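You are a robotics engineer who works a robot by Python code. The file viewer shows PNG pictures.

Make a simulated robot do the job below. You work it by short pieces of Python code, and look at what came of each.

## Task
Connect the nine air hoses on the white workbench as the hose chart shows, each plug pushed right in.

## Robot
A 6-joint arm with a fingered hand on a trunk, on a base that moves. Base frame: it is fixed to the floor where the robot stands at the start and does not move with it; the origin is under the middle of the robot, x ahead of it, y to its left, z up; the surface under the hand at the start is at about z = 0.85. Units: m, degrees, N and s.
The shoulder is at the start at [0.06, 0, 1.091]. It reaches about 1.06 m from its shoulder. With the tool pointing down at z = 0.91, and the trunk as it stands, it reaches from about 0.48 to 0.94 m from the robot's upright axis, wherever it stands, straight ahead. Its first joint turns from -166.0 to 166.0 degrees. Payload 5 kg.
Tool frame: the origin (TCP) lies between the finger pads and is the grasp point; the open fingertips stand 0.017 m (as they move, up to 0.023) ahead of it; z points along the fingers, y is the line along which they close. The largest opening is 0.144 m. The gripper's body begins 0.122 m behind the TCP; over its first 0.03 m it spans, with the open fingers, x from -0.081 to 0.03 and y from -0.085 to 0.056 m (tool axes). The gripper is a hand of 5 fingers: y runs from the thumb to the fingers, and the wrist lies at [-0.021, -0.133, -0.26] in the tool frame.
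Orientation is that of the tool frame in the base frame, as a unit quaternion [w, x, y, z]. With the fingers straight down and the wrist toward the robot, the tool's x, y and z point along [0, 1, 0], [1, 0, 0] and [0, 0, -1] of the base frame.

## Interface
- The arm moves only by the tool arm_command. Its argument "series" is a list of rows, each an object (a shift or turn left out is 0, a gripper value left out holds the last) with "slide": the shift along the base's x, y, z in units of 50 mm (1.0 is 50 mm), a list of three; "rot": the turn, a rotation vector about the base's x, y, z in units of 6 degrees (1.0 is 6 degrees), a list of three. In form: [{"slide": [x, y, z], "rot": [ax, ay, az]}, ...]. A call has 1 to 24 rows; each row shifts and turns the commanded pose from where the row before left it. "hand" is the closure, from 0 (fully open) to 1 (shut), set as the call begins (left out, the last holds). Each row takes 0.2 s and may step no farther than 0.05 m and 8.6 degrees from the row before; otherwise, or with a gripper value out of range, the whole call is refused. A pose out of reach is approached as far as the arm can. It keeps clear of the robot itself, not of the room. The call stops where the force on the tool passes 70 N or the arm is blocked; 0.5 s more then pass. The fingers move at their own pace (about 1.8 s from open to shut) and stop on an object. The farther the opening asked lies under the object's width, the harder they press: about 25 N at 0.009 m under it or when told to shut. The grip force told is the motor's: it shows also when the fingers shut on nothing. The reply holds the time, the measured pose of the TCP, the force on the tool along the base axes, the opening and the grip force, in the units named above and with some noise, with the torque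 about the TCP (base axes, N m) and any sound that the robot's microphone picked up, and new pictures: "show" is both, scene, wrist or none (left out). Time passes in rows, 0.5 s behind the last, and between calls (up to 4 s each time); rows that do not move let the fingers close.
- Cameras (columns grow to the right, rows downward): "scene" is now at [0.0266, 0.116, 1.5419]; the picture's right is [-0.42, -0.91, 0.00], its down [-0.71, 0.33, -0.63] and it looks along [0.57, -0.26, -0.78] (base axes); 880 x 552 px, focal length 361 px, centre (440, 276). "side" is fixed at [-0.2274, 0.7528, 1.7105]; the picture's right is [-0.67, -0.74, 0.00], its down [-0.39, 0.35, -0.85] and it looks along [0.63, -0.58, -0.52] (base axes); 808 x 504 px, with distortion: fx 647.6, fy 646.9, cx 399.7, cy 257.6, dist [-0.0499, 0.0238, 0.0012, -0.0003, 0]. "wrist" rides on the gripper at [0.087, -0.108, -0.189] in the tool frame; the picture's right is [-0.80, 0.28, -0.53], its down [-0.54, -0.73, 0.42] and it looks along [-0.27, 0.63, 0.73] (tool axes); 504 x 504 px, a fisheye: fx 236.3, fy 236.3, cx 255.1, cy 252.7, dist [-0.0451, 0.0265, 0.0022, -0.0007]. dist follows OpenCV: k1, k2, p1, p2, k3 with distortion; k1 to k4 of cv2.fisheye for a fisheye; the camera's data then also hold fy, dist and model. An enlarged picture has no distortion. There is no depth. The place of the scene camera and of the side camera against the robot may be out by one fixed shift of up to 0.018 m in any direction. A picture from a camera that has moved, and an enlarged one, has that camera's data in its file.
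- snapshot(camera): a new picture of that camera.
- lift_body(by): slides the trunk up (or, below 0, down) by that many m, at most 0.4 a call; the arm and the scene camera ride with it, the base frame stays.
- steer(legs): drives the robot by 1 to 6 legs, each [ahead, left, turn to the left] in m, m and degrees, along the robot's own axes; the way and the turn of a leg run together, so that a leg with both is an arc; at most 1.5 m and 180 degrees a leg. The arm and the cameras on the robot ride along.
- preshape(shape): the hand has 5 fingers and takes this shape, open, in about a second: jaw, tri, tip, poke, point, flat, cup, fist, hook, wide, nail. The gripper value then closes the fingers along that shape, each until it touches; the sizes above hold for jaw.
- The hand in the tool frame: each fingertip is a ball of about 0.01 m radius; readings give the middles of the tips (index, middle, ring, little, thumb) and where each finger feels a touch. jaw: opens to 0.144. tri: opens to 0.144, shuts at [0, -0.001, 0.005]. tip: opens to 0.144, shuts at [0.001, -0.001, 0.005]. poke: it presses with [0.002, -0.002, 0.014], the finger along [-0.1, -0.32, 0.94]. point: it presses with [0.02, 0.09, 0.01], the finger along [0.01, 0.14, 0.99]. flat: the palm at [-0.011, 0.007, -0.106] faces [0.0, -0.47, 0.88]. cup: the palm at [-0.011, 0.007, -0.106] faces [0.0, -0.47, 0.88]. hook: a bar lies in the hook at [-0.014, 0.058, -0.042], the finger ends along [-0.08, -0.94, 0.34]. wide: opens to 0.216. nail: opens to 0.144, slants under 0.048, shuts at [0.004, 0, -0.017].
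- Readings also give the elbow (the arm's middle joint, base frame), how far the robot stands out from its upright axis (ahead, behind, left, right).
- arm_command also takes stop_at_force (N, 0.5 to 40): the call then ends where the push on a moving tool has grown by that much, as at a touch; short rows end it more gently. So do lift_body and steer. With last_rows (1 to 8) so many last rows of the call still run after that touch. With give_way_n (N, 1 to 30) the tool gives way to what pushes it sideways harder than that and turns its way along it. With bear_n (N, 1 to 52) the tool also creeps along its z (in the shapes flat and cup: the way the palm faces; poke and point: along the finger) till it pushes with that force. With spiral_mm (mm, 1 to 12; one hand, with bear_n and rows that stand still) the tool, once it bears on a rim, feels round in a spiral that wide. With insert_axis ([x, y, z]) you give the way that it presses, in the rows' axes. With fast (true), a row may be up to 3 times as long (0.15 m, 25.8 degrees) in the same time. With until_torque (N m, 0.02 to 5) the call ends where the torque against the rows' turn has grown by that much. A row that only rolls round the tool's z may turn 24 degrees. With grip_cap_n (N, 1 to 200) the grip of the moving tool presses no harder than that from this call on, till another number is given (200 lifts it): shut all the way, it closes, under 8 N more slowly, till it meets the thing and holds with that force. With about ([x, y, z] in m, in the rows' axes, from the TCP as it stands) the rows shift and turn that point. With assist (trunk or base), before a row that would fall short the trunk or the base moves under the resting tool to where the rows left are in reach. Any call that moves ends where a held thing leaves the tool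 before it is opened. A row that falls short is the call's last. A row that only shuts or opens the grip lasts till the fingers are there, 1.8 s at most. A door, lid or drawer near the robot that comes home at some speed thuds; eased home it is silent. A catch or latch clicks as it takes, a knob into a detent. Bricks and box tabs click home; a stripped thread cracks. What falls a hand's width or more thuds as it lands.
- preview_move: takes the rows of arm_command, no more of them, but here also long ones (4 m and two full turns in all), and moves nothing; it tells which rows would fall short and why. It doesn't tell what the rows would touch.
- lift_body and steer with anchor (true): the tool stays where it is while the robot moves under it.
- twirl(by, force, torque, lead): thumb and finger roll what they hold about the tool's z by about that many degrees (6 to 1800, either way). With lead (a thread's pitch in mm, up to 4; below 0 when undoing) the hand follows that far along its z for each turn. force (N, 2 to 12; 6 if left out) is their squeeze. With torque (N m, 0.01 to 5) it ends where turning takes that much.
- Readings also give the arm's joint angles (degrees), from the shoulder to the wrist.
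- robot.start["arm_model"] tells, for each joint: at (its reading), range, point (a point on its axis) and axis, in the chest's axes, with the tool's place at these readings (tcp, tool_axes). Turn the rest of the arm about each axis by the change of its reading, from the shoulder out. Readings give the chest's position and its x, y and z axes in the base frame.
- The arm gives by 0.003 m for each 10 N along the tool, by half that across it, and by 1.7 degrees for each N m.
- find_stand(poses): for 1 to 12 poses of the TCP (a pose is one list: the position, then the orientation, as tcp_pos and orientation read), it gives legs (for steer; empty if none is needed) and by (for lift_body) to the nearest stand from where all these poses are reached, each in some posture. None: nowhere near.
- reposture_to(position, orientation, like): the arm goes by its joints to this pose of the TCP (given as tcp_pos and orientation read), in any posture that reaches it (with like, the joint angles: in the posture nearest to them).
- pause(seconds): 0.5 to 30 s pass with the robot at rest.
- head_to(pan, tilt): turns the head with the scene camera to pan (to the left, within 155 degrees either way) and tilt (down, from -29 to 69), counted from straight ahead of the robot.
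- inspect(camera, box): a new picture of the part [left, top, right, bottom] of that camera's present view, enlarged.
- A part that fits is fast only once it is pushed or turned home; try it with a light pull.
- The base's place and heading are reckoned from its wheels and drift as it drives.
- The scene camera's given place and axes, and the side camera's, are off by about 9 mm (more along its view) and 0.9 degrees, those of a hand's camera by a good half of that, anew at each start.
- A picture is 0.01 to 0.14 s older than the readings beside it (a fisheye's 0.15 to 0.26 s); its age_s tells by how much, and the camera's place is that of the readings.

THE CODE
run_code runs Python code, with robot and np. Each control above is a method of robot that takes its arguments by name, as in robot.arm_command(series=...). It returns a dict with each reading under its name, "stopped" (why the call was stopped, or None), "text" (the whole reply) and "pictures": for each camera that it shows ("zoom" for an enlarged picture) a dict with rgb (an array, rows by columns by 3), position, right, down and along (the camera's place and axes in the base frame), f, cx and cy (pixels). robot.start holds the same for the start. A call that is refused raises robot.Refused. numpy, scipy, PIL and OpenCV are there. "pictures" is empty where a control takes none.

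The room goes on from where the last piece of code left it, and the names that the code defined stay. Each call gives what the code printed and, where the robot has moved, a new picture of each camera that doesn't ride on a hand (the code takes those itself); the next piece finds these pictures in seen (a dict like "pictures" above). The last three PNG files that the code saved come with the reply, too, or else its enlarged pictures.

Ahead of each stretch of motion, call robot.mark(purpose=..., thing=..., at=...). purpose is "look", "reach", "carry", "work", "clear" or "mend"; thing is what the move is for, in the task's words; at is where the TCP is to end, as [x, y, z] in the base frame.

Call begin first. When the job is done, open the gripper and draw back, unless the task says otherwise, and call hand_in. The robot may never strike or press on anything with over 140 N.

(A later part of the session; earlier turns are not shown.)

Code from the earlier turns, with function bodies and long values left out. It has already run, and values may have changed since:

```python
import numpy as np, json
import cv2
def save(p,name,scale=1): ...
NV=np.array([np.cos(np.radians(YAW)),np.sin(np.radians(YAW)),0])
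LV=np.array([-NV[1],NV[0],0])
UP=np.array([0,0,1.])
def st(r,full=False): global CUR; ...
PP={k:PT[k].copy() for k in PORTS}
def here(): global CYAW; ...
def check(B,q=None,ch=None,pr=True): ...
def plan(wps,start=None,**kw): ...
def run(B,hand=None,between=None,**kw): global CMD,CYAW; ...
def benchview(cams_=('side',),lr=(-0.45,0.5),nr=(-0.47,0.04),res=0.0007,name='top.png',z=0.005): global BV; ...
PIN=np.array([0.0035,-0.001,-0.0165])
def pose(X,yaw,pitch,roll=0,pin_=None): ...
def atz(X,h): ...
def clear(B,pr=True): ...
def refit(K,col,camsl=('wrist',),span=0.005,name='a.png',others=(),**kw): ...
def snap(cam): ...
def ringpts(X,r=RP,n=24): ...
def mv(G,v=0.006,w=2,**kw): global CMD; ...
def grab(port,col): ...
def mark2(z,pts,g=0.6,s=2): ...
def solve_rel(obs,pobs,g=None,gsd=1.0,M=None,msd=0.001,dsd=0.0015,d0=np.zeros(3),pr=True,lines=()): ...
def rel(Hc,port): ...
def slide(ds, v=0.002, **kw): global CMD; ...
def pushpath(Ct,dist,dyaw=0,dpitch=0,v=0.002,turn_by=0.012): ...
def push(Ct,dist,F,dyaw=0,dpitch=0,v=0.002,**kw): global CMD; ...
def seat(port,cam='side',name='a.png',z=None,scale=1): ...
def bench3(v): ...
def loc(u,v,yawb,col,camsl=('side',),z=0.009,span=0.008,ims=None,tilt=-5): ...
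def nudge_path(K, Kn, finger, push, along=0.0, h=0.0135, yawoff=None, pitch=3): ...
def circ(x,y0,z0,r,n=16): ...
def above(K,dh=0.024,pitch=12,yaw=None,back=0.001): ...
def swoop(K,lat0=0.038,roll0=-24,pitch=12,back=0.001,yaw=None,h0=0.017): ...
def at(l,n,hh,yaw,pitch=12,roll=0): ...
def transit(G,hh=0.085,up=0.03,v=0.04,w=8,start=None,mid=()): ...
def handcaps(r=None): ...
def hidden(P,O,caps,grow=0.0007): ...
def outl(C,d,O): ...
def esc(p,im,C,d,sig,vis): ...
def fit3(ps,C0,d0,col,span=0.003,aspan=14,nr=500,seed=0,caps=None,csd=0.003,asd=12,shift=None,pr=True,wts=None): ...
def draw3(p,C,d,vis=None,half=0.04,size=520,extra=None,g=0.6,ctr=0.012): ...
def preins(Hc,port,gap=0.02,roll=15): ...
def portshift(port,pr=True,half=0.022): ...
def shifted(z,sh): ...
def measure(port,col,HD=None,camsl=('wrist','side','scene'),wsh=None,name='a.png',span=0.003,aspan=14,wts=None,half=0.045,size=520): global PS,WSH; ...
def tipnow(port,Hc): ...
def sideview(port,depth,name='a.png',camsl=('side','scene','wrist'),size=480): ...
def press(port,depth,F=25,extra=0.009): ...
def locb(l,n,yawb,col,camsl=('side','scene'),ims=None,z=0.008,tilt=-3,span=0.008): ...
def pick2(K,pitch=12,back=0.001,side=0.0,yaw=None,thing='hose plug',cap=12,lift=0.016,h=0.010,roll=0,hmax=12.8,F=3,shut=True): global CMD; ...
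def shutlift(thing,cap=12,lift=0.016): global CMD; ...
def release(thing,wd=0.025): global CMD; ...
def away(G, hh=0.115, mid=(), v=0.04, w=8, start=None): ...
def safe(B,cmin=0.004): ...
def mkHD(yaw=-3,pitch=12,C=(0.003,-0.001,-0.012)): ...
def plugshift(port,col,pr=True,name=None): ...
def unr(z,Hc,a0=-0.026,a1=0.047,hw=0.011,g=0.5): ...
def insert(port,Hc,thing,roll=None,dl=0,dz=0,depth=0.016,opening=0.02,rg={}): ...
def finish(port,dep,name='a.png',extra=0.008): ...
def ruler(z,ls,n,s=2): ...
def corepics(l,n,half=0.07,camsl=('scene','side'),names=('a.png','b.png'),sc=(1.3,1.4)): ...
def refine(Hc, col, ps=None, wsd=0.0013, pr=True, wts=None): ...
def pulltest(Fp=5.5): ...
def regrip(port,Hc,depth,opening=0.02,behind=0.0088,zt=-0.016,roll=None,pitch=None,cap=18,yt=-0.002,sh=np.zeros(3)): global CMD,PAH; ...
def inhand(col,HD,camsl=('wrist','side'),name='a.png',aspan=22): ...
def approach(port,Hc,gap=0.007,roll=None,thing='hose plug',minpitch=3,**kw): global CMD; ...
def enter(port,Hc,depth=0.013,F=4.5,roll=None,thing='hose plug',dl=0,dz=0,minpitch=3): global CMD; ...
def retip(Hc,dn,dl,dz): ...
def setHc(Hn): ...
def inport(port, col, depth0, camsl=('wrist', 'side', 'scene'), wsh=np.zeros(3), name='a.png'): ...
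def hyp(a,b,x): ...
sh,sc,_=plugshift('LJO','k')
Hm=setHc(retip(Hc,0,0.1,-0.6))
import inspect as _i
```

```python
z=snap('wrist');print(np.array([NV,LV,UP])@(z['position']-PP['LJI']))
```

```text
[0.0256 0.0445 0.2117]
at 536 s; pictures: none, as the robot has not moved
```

```python
dep=0.0138
robot.mark(purpose='work',thing='blue hose plug into LEFT JAW IN',at=(here()[:3]-0.018*NV).tolist())
r=regrip('LJI',Hm,dep,zt=-0.0162,sh=np.zeros(3))
sideview('LJI',dep,name='a.png')
```

```text
t 538.0 p [0.6278, 0.2503, 0.8942] F [-0.6, 0.1, -0.1] T [-0.02, 0.03, 0.01] w 0.0204 g 0.0 q [-30.0, 20.8, 0.0, 86.4, -46.8, 85.3, 94.2] stop None {}
  err mm [-0.5 -1.1  1.9] deg [ 0.4   0.07 -0.06]
t 539.7 p [0.6278, 0.25, 0.8931] F [0.2, -0.4, -0.5] T [-0.02, 0.0, -0.03] w 0.0026 g 17.4 q [-30.0, 20.9, 0.0, 86.4, -46.8, 85.5, 94.2] stop None {'touch': [[0.0063, 0.002, -0.0151], None, None, None, [0.0048, -0.0055, -0.0156]]}
  tips [0.0064, 0.0092, -0.0165] [0.0045, -0.014, -0.0176] ['touch: [[0.0063, 0.002, -0.0151], -, -, -, [0.0048, -0.0055, -0.0156]]']
  port axis in tool [ 0.0046 -0.0029 -0.0149]
at 540 s; pictures: scene, side, a.png
```

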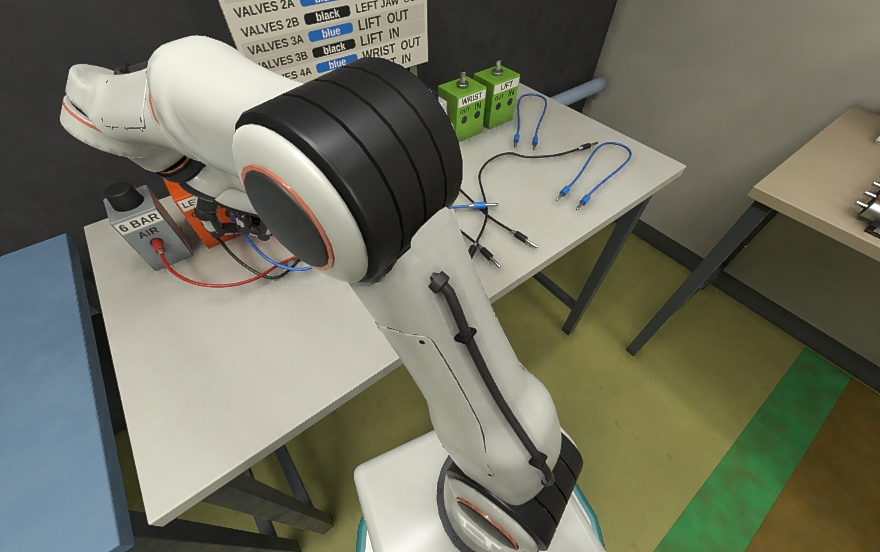

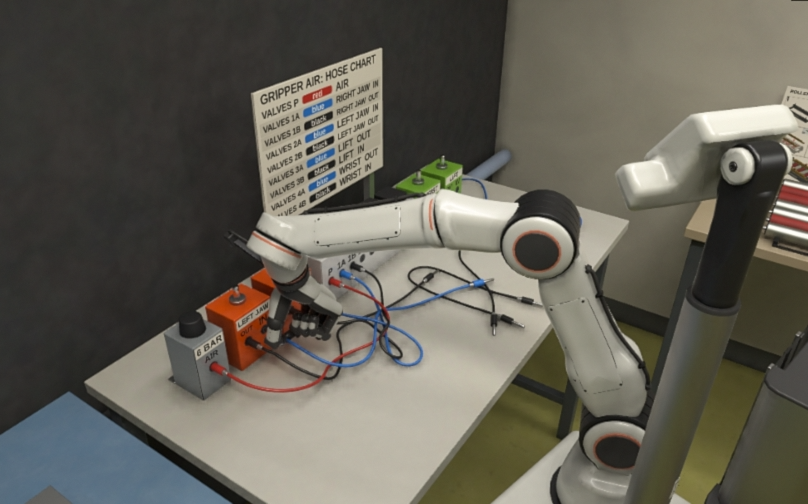

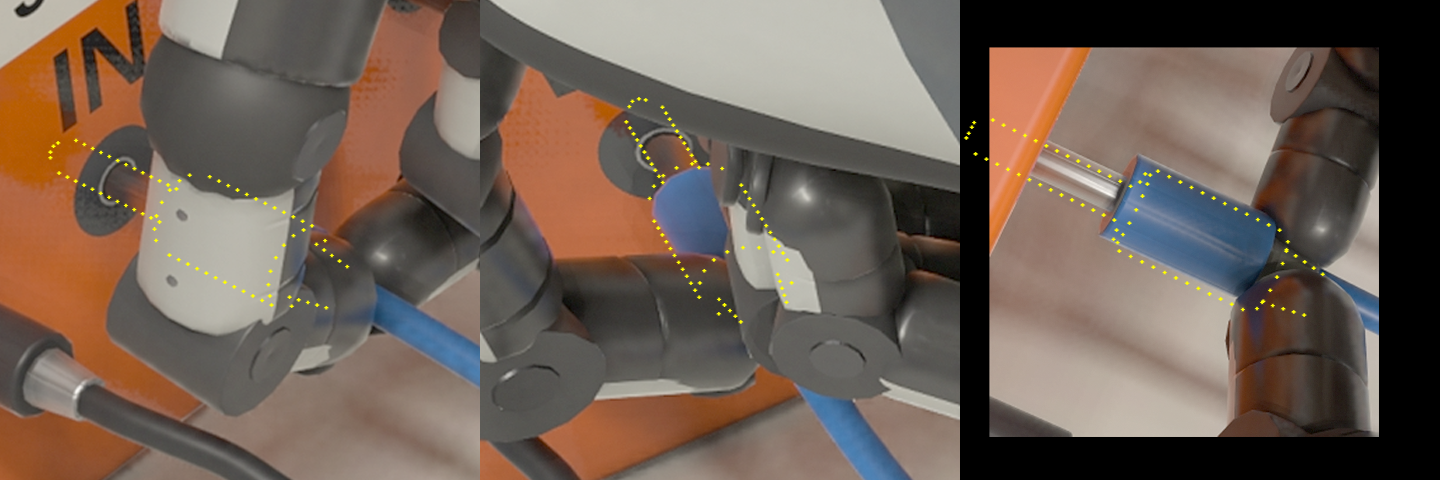

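```python
sn=finish('LJI',0.0145)
```

```text
t 541.7 p [0.6449, 0.2549, 0.8934] F [-12.8, -3.5, 1.2] T [0.01, -0.19, -0.12] w 0.0016 g 17.7 q [-29.4, 24.2, 0.0, 81.6, -47.2, 87.2, 92.7] stop None {'touch': [[0.006, 0.0023, -0.0154], None, None, None, [0.0035, -0.0053, -0.0158]], 'heard': 'snap'}
  >> ['touch: [[0.006, 0.0023, -0.0154], -, -, -, [0.0035, -0.0053, -0.0158]]', 'heard: snap']
  err mm [-5.2 -0.3  0.3] deg [-0.01 -0.01 -0.11]
  moved n,l,z [17.8  0.9  0.3] F n,l,z [-13.3  -0.5   1.2]
  pinch n -33.1
snap True
t 542.4 p [0.6435, 0.2557, 0.8934] F [3.8, 0.7, 3.0] T [-0.03, 0.07, -0.02] w 0.0016 g 17.8 q [-29.5, 23.6, 0.0, 82.5, -47.2, 86.7, 92.9] stop None {'touch': [[0.0064, 0.0018, -0.0147], None, None, None, [0.0043, -0.0062, -0.0164]]}
  >> ['touch: [[0.0064, 0.0018, -0.0147], -, -, -, [0.0043, -0.0062, -0.0164]]']
  err mm [6.8 2.7 0. ] deg [ 0.22 -0.08 -0.01]
  moved n,l,z [-1.2  1.1  0. ] F n,l,z [ 3.9 -0.2  3. ]
pull 3.9
at 542 s; pictures: scene, side, a.png
```

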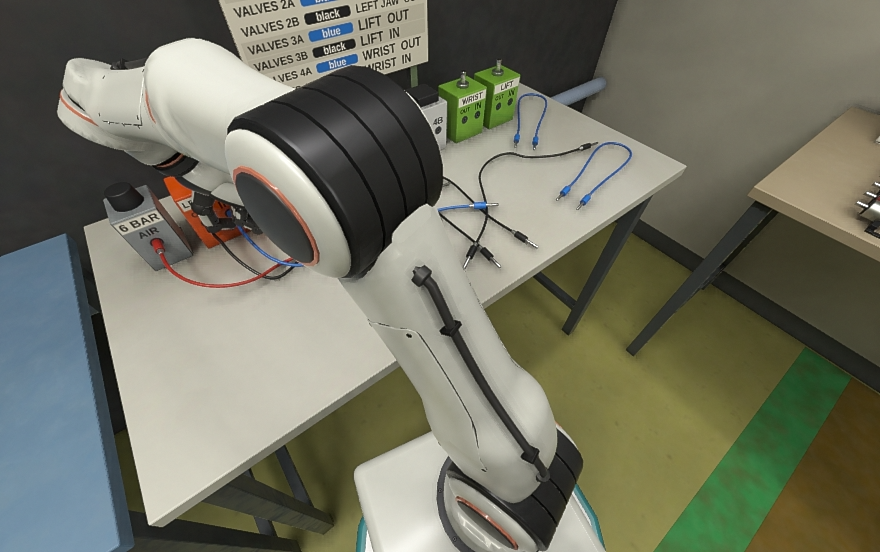

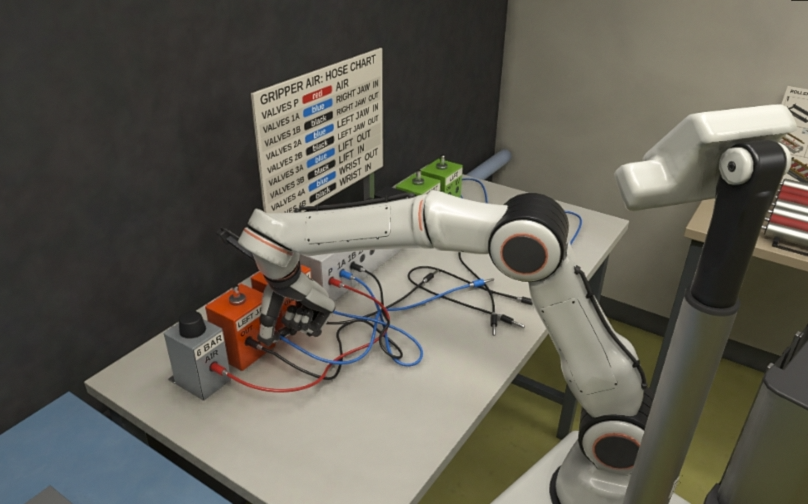

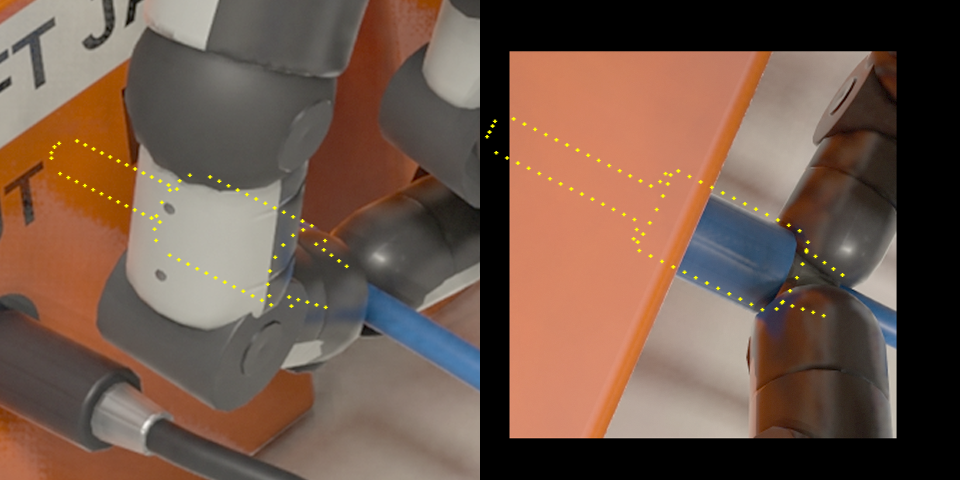

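```python
r=slide([(-0.005,0,0)],v=0.003)
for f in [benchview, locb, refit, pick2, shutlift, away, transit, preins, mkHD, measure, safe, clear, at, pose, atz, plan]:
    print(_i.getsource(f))
```

```text
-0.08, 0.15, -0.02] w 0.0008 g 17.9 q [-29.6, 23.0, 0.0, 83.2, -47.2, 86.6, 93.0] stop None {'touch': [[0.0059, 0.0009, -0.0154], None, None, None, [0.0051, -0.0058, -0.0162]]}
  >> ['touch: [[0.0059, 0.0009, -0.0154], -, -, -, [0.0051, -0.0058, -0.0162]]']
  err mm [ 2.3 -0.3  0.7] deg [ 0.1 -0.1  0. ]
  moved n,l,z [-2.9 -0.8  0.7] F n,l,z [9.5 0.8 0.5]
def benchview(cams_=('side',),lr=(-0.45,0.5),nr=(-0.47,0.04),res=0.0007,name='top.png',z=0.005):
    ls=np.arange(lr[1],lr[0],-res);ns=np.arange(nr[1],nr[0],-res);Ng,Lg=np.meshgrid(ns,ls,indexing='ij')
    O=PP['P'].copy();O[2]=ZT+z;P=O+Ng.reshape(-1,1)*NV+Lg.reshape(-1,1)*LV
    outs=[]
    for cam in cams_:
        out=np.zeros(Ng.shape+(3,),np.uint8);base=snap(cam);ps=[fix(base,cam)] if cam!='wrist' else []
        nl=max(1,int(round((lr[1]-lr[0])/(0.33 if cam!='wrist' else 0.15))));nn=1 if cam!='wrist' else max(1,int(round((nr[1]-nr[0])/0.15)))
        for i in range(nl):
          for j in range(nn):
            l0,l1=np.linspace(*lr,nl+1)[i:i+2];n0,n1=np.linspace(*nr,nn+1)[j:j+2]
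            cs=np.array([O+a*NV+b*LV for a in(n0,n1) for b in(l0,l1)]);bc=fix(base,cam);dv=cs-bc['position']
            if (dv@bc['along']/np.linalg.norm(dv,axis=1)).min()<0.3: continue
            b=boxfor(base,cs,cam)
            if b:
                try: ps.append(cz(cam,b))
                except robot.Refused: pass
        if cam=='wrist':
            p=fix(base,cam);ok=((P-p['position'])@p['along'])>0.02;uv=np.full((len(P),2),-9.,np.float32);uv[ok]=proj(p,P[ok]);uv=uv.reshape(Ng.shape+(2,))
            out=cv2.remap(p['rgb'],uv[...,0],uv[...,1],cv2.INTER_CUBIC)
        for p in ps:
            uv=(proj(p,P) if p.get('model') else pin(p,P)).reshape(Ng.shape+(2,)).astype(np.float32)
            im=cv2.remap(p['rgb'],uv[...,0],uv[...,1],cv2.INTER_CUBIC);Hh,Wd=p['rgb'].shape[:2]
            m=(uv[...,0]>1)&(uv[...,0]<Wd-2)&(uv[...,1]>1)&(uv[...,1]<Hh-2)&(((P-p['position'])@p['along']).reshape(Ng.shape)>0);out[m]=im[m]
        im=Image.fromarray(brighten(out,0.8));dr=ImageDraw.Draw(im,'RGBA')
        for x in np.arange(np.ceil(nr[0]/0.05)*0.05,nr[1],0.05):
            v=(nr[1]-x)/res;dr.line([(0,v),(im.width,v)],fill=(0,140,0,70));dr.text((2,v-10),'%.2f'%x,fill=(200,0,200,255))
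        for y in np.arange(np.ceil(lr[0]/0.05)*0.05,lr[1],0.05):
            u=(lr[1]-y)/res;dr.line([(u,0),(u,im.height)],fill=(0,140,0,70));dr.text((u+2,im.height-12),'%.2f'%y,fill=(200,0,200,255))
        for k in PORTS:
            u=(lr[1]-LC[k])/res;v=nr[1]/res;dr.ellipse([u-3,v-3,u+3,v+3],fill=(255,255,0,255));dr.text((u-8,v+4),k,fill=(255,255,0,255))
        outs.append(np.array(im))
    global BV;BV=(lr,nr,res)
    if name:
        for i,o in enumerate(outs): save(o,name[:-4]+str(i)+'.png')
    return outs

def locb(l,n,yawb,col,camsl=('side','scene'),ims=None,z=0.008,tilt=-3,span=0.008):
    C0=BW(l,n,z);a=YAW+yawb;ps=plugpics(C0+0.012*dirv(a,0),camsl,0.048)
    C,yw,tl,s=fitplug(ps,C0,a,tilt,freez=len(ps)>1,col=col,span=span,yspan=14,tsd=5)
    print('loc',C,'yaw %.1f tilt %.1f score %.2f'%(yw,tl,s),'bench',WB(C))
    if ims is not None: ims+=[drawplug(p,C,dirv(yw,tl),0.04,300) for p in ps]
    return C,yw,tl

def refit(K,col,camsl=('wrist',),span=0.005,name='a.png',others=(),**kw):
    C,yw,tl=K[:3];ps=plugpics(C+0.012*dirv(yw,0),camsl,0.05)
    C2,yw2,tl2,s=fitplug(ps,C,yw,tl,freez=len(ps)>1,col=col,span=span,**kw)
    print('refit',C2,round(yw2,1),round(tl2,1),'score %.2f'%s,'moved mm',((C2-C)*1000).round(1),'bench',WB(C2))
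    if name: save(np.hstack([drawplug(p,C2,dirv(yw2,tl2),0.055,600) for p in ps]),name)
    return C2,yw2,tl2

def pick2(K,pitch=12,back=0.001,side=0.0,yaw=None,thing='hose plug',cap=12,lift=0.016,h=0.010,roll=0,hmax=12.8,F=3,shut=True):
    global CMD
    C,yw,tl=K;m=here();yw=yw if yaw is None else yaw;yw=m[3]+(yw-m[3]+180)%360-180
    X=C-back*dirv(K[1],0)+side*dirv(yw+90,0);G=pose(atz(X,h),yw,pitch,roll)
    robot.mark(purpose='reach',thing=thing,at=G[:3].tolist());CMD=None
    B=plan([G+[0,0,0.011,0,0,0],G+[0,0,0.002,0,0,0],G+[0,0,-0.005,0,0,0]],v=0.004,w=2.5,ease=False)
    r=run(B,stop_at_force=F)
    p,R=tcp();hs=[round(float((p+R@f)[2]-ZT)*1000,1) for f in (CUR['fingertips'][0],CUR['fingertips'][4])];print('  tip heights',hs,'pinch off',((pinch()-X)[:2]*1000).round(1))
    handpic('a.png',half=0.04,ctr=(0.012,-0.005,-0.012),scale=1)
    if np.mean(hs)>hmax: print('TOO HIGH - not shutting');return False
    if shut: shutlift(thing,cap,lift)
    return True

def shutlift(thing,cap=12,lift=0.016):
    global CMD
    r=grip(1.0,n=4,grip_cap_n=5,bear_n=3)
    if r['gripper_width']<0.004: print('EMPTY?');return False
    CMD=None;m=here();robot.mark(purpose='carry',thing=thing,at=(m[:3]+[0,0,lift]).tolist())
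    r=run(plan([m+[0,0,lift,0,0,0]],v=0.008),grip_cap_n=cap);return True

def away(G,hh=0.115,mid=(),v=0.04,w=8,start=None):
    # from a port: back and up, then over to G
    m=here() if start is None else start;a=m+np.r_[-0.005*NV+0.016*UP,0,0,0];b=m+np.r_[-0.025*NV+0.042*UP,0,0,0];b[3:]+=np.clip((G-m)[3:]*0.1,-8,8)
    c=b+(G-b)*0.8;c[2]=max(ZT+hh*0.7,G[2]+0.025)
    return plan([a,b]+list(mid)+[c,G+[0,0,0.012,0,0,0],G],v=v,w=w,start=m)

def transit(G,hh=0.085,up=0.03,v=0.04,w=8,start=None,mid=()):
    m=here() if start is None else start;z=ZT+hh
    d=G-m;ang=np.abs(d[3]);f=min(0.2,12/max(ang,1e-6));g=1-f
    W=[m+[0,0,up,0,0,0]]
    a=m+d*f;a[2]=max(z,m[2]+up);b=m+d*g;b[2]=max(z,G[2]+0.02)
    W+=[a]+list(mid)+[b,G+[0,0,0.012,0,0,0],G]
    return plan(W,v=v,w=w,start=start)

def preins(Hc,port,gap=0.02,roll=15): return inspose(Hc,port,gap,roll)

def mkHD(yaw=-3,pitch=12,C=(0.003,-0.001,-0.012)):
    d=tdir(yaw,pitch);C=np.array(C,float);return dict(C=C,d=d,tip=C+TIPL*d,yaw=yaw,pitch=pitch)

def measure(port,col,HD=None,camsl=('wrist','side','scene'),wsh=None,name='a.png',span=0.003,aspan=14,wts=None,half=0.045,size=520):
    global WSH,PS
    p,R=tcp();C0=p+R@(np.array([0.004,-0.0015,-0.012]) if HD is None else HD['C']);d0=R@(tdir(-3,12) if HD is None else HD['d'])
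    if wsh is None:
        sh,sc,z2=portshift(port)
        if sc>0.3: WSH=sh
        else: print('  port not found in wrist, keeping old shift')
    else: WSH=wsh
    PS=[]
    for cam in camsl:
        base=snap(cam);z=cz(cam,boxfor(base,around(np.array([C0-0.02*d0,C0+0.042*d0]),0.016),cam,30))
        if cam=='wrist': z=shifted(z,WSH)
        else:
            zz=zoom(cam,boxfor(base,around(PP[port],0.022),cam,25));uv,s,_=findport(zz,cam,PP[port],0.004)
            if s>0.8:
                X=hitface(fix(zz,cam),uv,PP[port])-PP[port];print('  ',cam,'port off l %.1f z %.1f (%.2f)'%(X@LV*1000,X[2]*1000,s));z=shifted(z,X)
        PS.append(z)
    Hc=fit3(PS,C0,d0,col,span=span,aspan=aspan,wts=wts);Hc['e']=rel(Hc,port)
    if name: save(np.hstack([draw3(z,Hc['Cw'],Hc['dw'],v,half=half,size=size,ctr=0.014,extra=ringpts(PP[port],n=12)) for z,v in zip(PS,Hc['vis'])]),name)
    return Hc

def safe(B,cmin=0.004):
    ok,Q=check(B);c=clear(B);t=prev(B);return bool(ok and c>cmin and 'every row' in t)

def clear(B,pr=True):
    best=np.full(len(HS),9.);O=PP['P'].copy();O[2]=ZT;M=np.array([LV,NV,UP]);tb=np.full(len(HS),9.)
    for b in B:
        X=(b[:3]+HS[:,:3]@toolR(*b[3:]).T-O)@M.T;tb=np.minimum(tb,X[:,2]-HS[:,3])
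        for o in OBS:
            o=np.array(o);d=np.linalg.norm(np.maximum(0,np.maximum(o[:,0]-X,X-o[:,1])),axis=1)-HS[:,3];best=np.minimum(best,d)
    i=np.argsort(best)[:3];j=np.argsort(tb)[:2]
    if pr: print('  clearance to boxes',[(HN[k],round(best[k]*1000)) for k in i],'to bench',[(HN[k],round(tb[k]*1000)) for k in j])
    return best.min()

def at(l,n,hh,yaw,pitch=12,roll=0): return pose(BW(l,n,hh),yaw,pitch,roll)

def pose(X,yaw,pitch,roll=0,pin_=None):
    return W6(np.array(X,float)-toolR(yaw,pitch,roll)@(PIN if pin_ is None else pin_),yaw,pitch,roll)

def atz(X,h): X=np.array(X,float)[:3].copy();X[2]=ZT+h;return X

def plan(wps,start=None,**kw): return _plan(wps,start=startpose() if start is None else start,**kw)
at 543 s; pictures: scene, side
```

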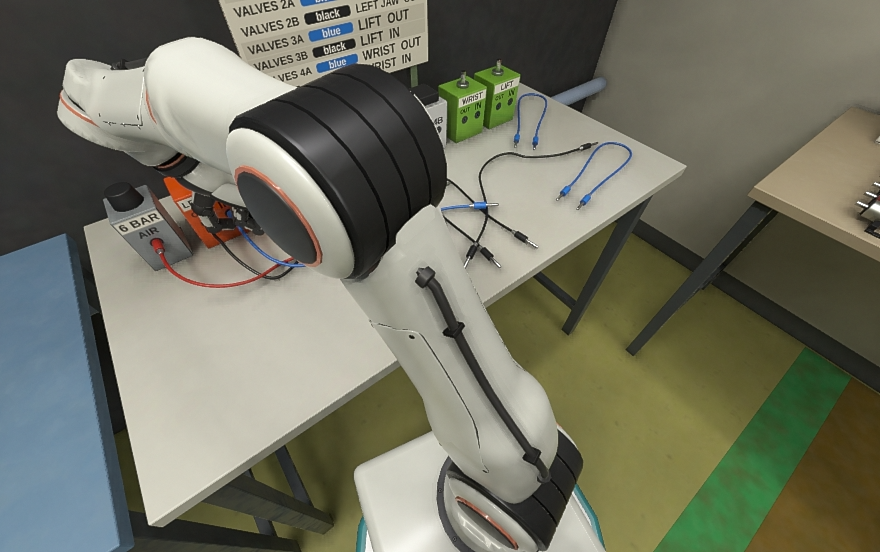

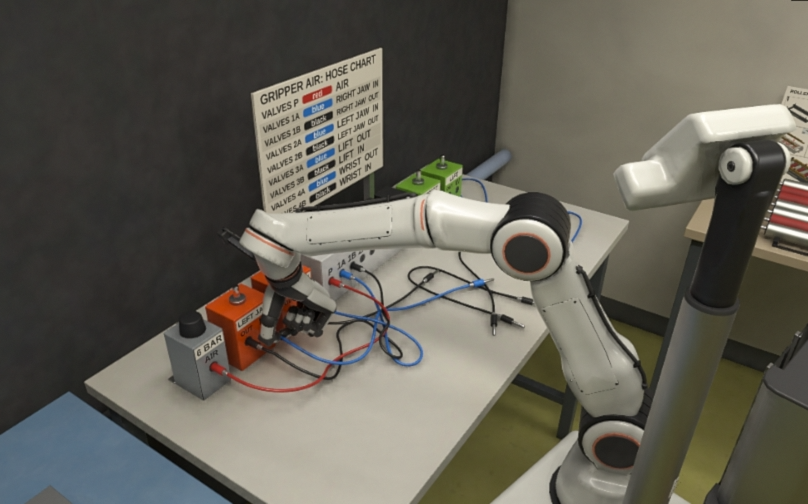

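```python
o=benchview(('side','scene'),lr=(-0.45,0.3),nr=(-0.45,0.04),res=0.0006)
```

```text
at 543 s; pictures: top0.png, top1.png
```

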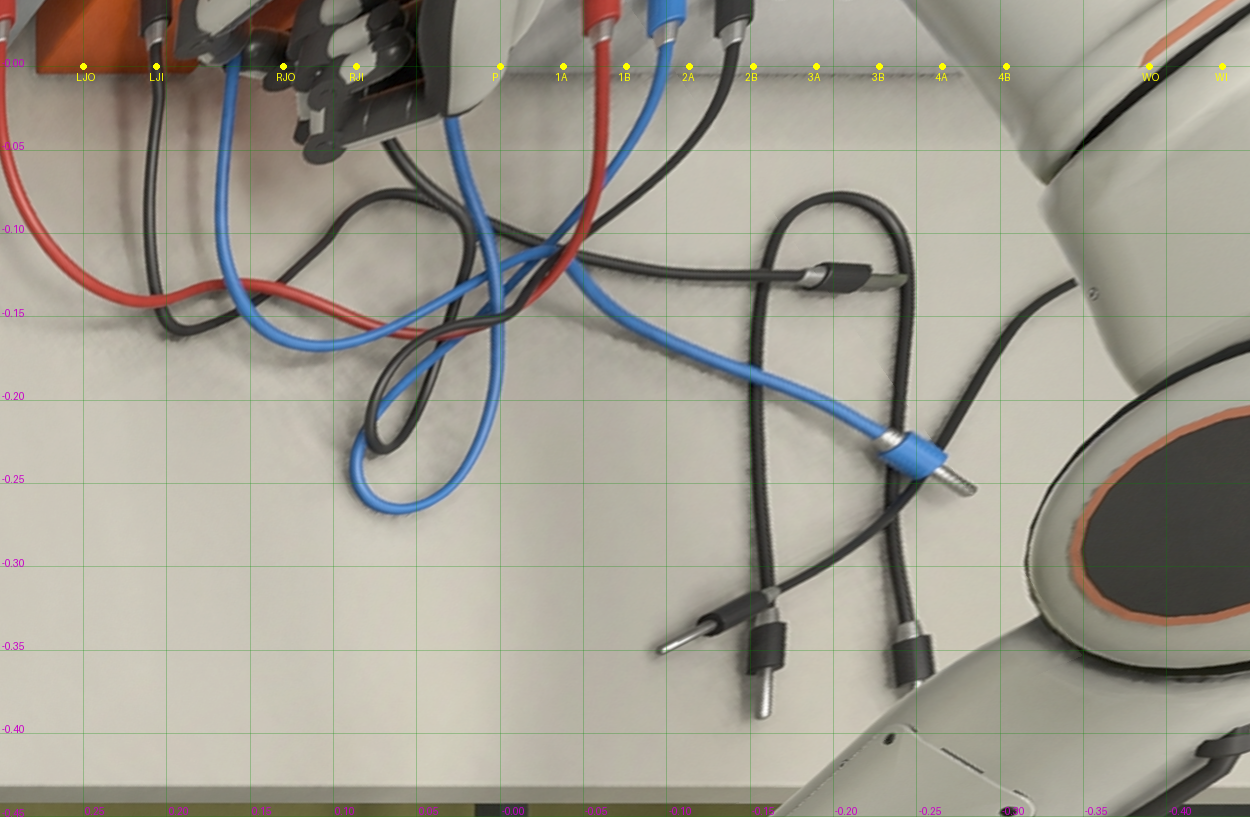

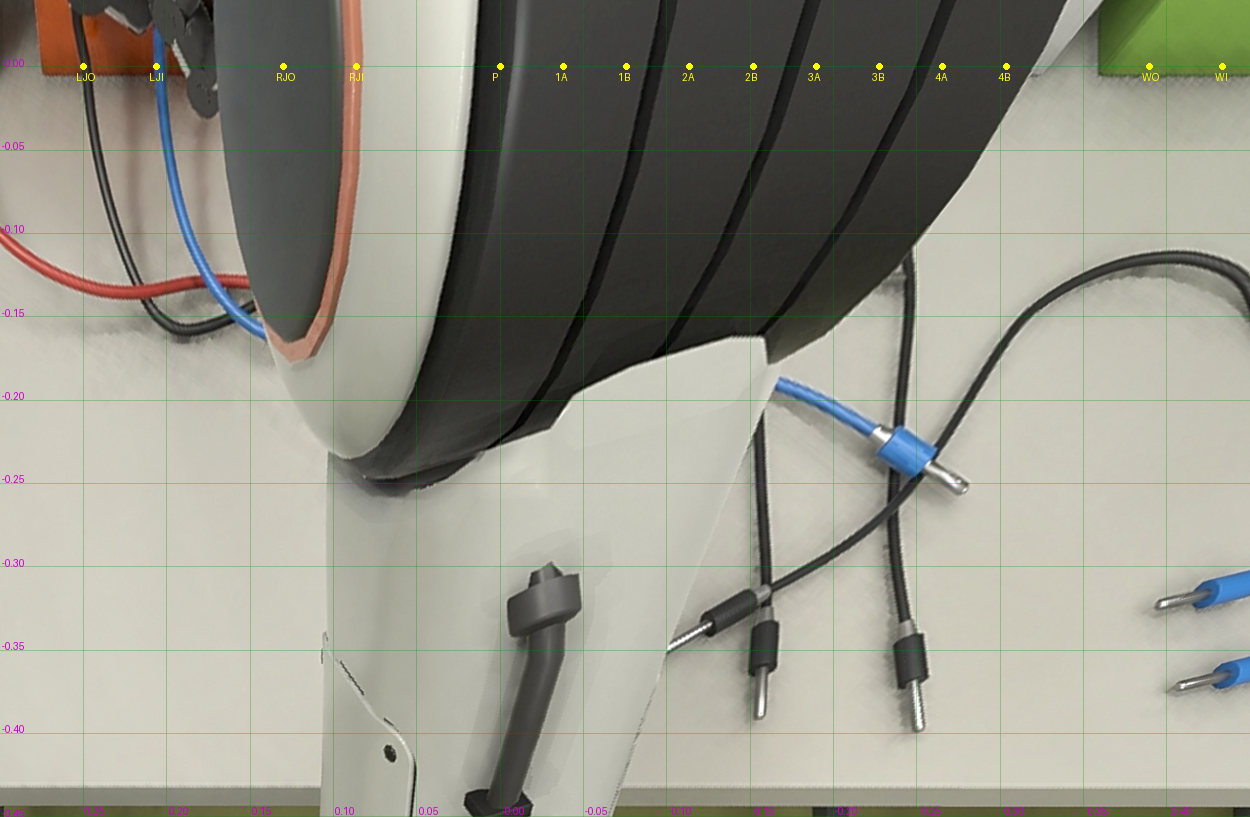

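```python
ims=[]
K=locb(-0.238,-0.237,-122,'b',ims=ims,z=0.014,tilt=3,span=0.008)
save(np.hstack(ims),'b.png',2)
corepics(-0.238,-0.24,0.07,('side','scene'),('c.png','d.png'))
```

```text
loc [ 0.5472 -0.2249  0.8639] yaw -109.1 tilt -0.3 score 0.63 bench [-0.2361 -0.2386  0.0132]
at 543 s; pictures: b.png, c.png, d.png
```

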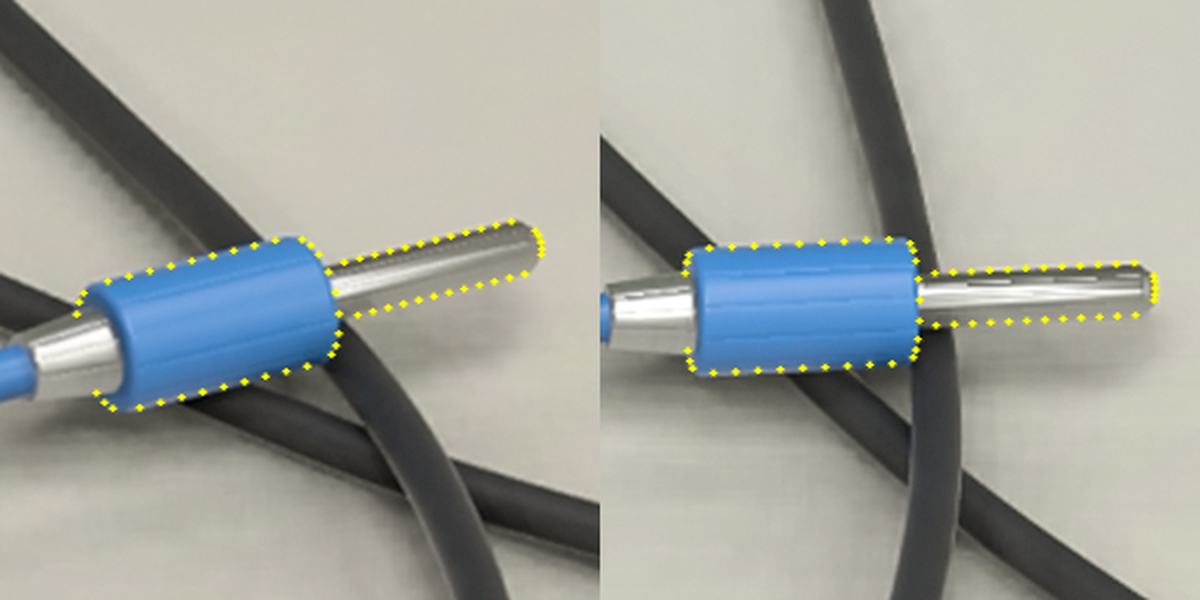

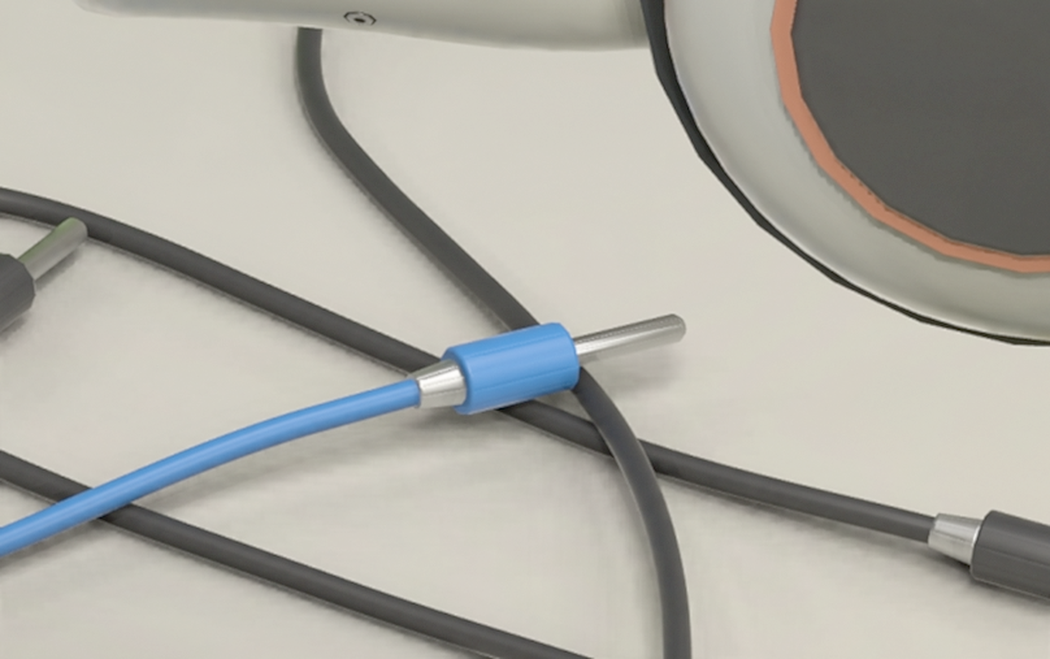

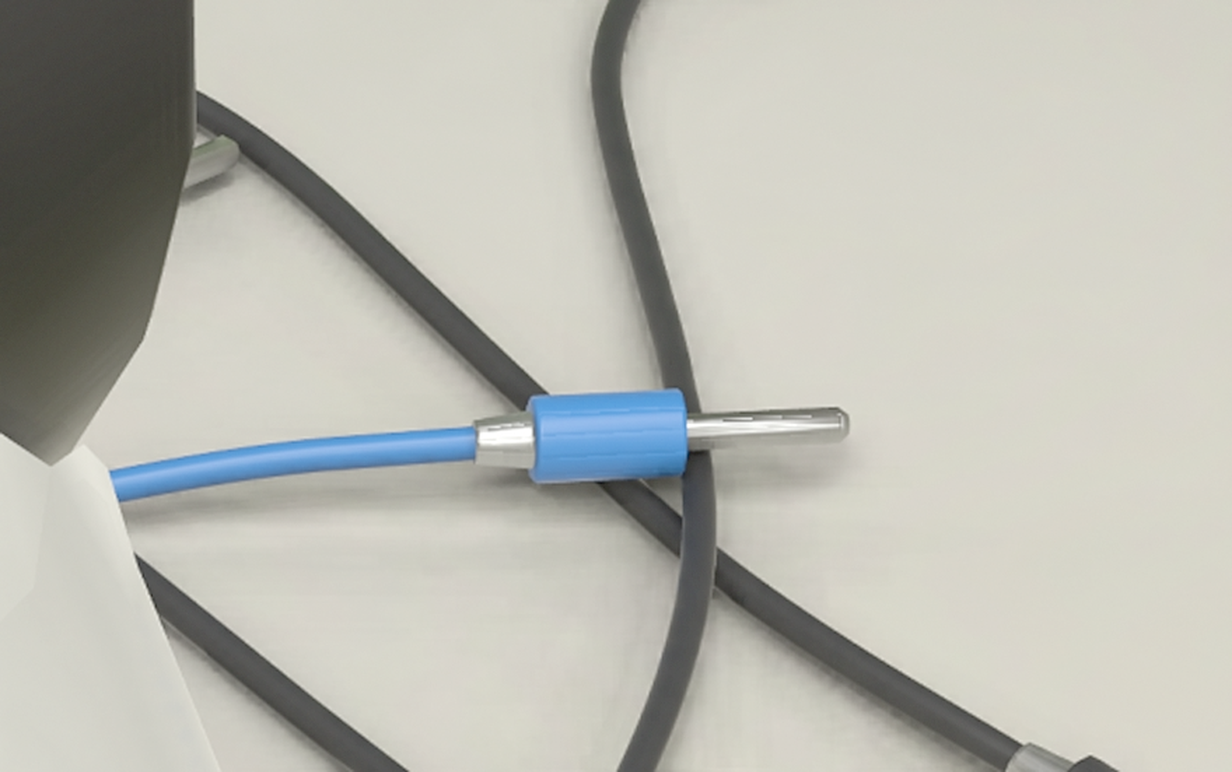

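```python
G=pose(atz(K[0],0.045),K[1]+2,13,0)
B=away(G,hh=0.14,mid=[at(0.06,-0.15,0.14,-25,12,10)])
print(len(B),safe(B)); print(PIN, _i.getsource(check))
```

```text
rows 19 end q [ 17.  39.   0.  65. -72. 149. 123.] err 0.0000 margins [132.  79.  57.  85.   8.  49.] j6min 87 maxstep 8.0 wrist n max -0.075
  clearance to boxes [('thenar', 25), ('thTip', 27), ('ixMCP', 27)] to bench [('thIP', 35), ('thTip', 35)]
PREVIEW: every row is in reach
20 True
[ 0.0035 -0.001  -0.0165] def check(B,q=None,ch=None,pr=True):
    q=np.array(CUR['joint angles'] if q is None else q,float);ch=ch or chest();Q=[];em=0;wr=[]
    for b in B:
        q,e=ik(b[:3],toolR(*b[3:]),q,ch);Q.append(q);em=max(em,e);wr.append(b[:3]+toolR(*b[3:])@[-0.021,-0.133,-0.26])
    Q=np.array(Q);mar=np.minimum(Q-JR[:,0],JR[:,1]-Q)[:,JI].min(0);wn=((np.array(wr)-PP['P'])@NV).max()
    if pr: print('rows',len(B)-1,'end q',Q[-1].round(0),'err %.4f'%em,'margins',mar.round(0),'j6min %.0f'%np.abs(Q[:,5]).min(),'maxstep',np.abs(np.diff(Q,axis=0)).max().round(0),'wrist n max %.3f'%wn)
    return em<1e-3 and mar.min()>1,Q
at 543 s; pictures: scene, side
```

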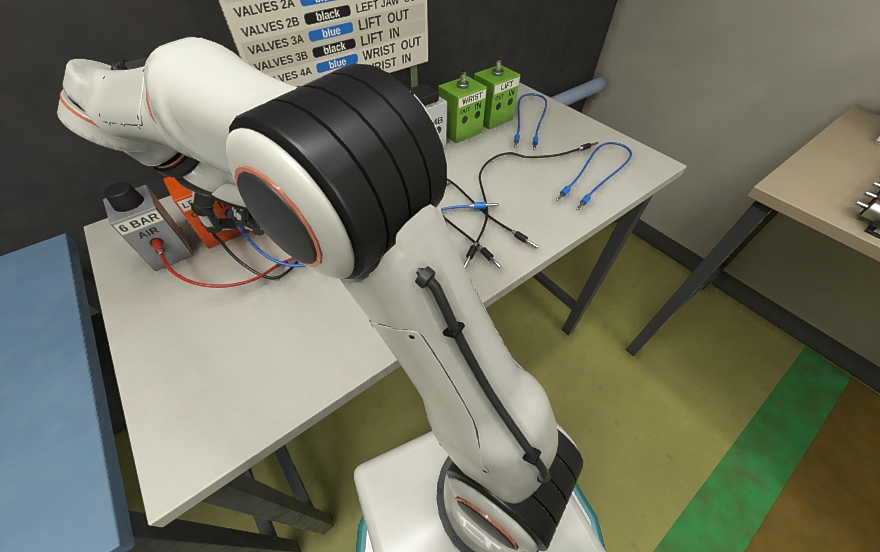

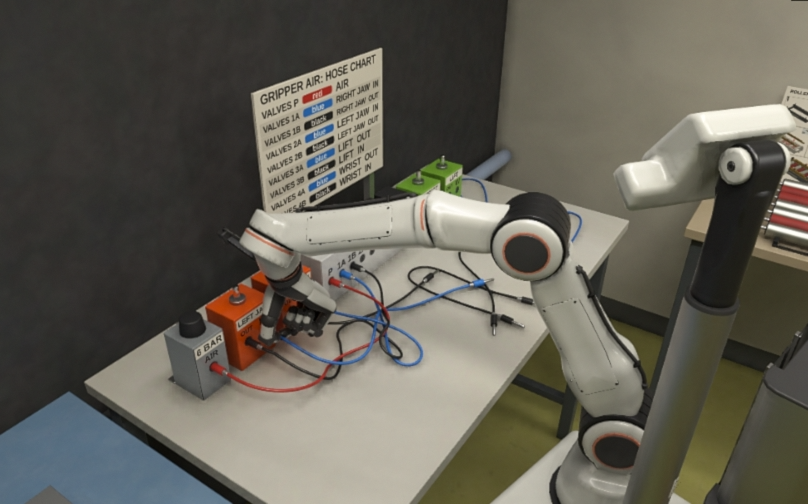

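```python
release('blue hose plug in LEFT JAW IN',0.026)
B=away(G,hh=0.14,mid=[at(0.06,-0.15,0.14,-25,12,10)])
if safe(B):
    robot.mark(purpose='reach',thing='blue hose free plug',at=G[:3].tolist())
    r=run(B)
    K2=refit(K,'b',camsl=('wrist','side'),span=0.004)
    print(CUR['fingertips'])
    seat('LJI',name='b.png')
```

```text
t 545.2 p [0.6411, 0.2543, 0.8935] F [-0.5, 3.4, 0.2] T [-0.08, -0.01, 0.0] w 0.0269 g 0.1 q [-29.6, 23.4, 0.0, 82.7, -47.2, 86.8, 92.9] stop None {}
  tips [0.0036, 0.0228, -0.0154] [0.0029, -0.0249, -0.0179] []
rows 19 end q [ 17.  40.   0.  65. -72. 149. 123.] err 0.0000 margins [132.  78.  57.  84.   8.  49.] j6min 87 maxstep 8.0 wrist n max -0.075
  clearance to boxes [('thenar', 24), ('thTip', 26), ('ixMCP', 27)] to bench [('thIP', 35), ('thTip', 35)]
PREVIEW: every row is in reach
t 550.1 p [0.541, -0.2273, 0.8787] F [0.3, 0.9, 0.0] T [0.01, -0.05, -0.01] w 0.0274 g 0.0 q [16.8, 38.7, 0.0, 66.1, -70.9, 147.6, 124.4] stop None {}
  err mm [-5.2 -2.4 -0.2] deg [-0.3   0.31  0.06]
refit [ 0.5467 -0.225   0.8642] -107.1 -0.5 score 0.28 moved mm [-0.5 -0.1  0.2] bench [-0.2361 -0.2391  0.0134]
[[0.0029, 0.0236, -0.0144], [-0.0124, -0.0054, -0.0672], [-0.0361, -0.01, -0.0794], [-0.0523, -0.0113, -0.0877], [0.0028, -0.0247, -0.0176]]
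at 550 s; pictures: scene, side, a.png, b.png
```

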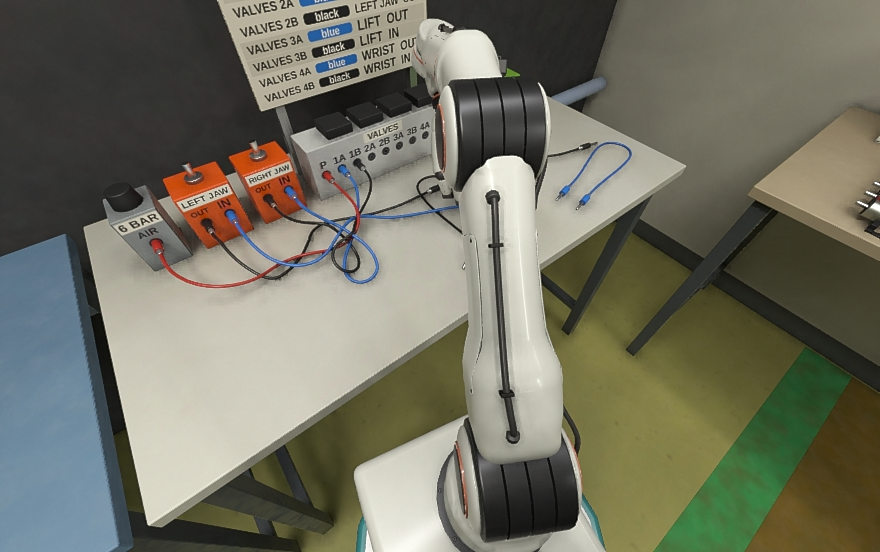

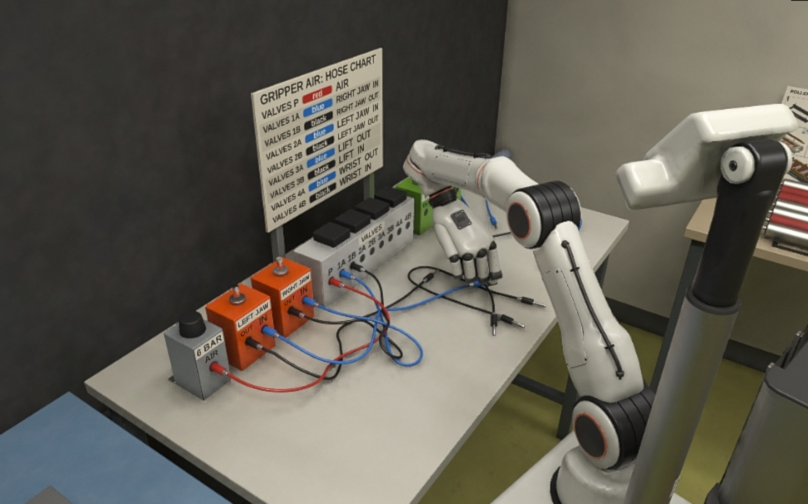

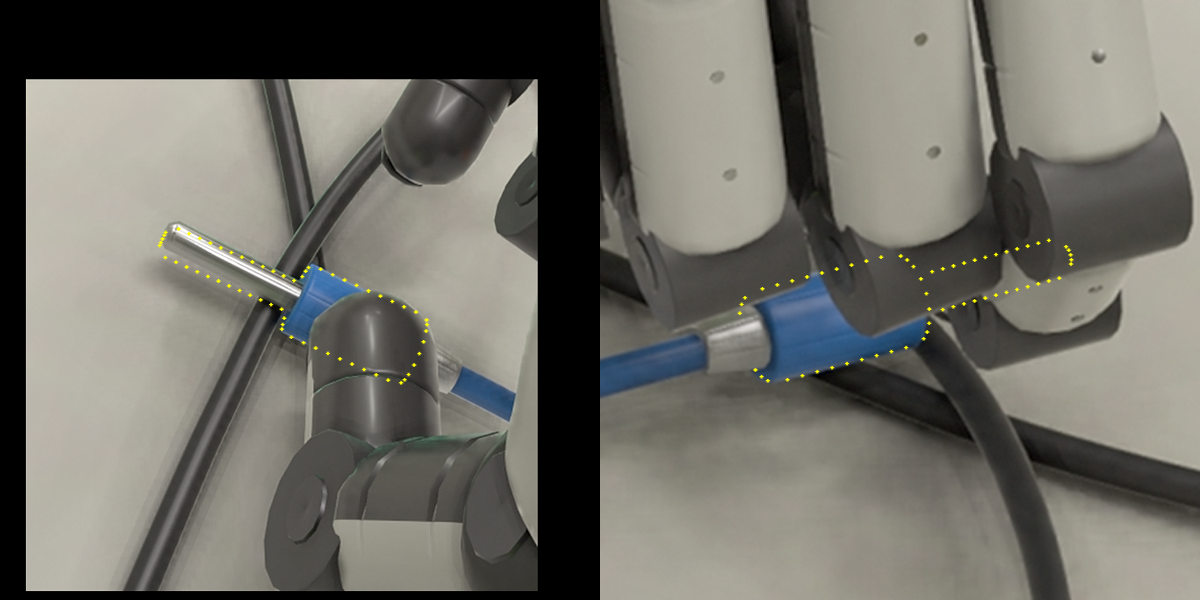

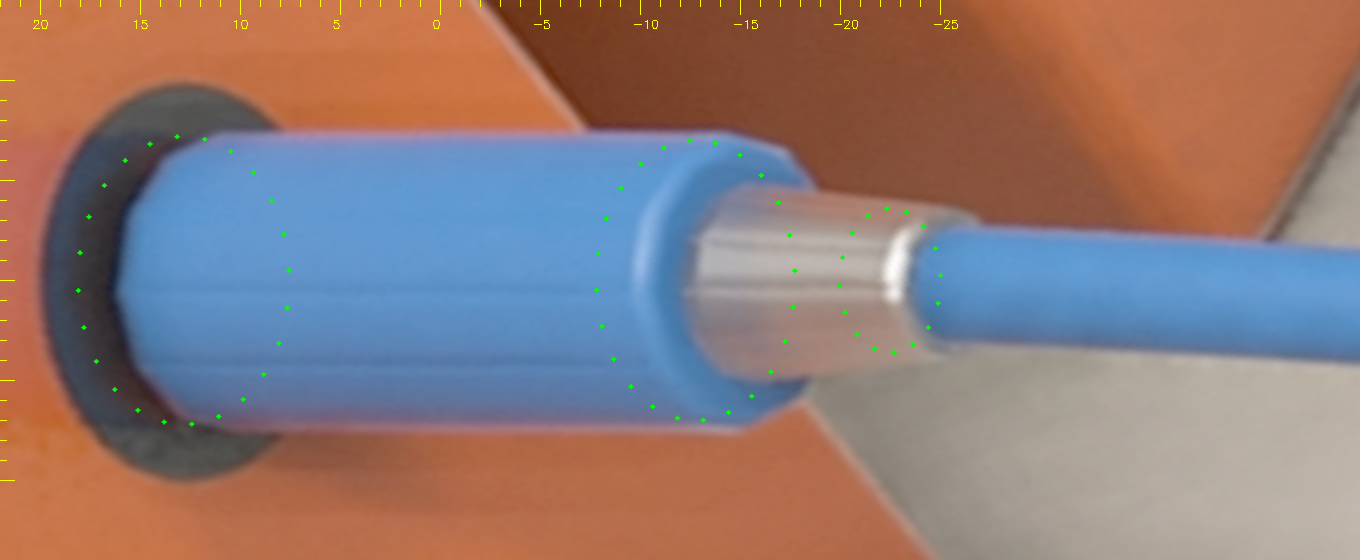

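```python
ims=[cv2.resize(seat(p,name=None),None,fx=0.5,fy=0.5,interpolation=cv2.INTER_AREA) for p in ['AIR','LJO','LJI','RJO','RJI','P','1A','1B']]
save(np.vstack([np.hstack(ims[i:i+2]) for i in range(0,8,2)]),'a.png')
```

```text
at 550 s; pictures: a.png
```

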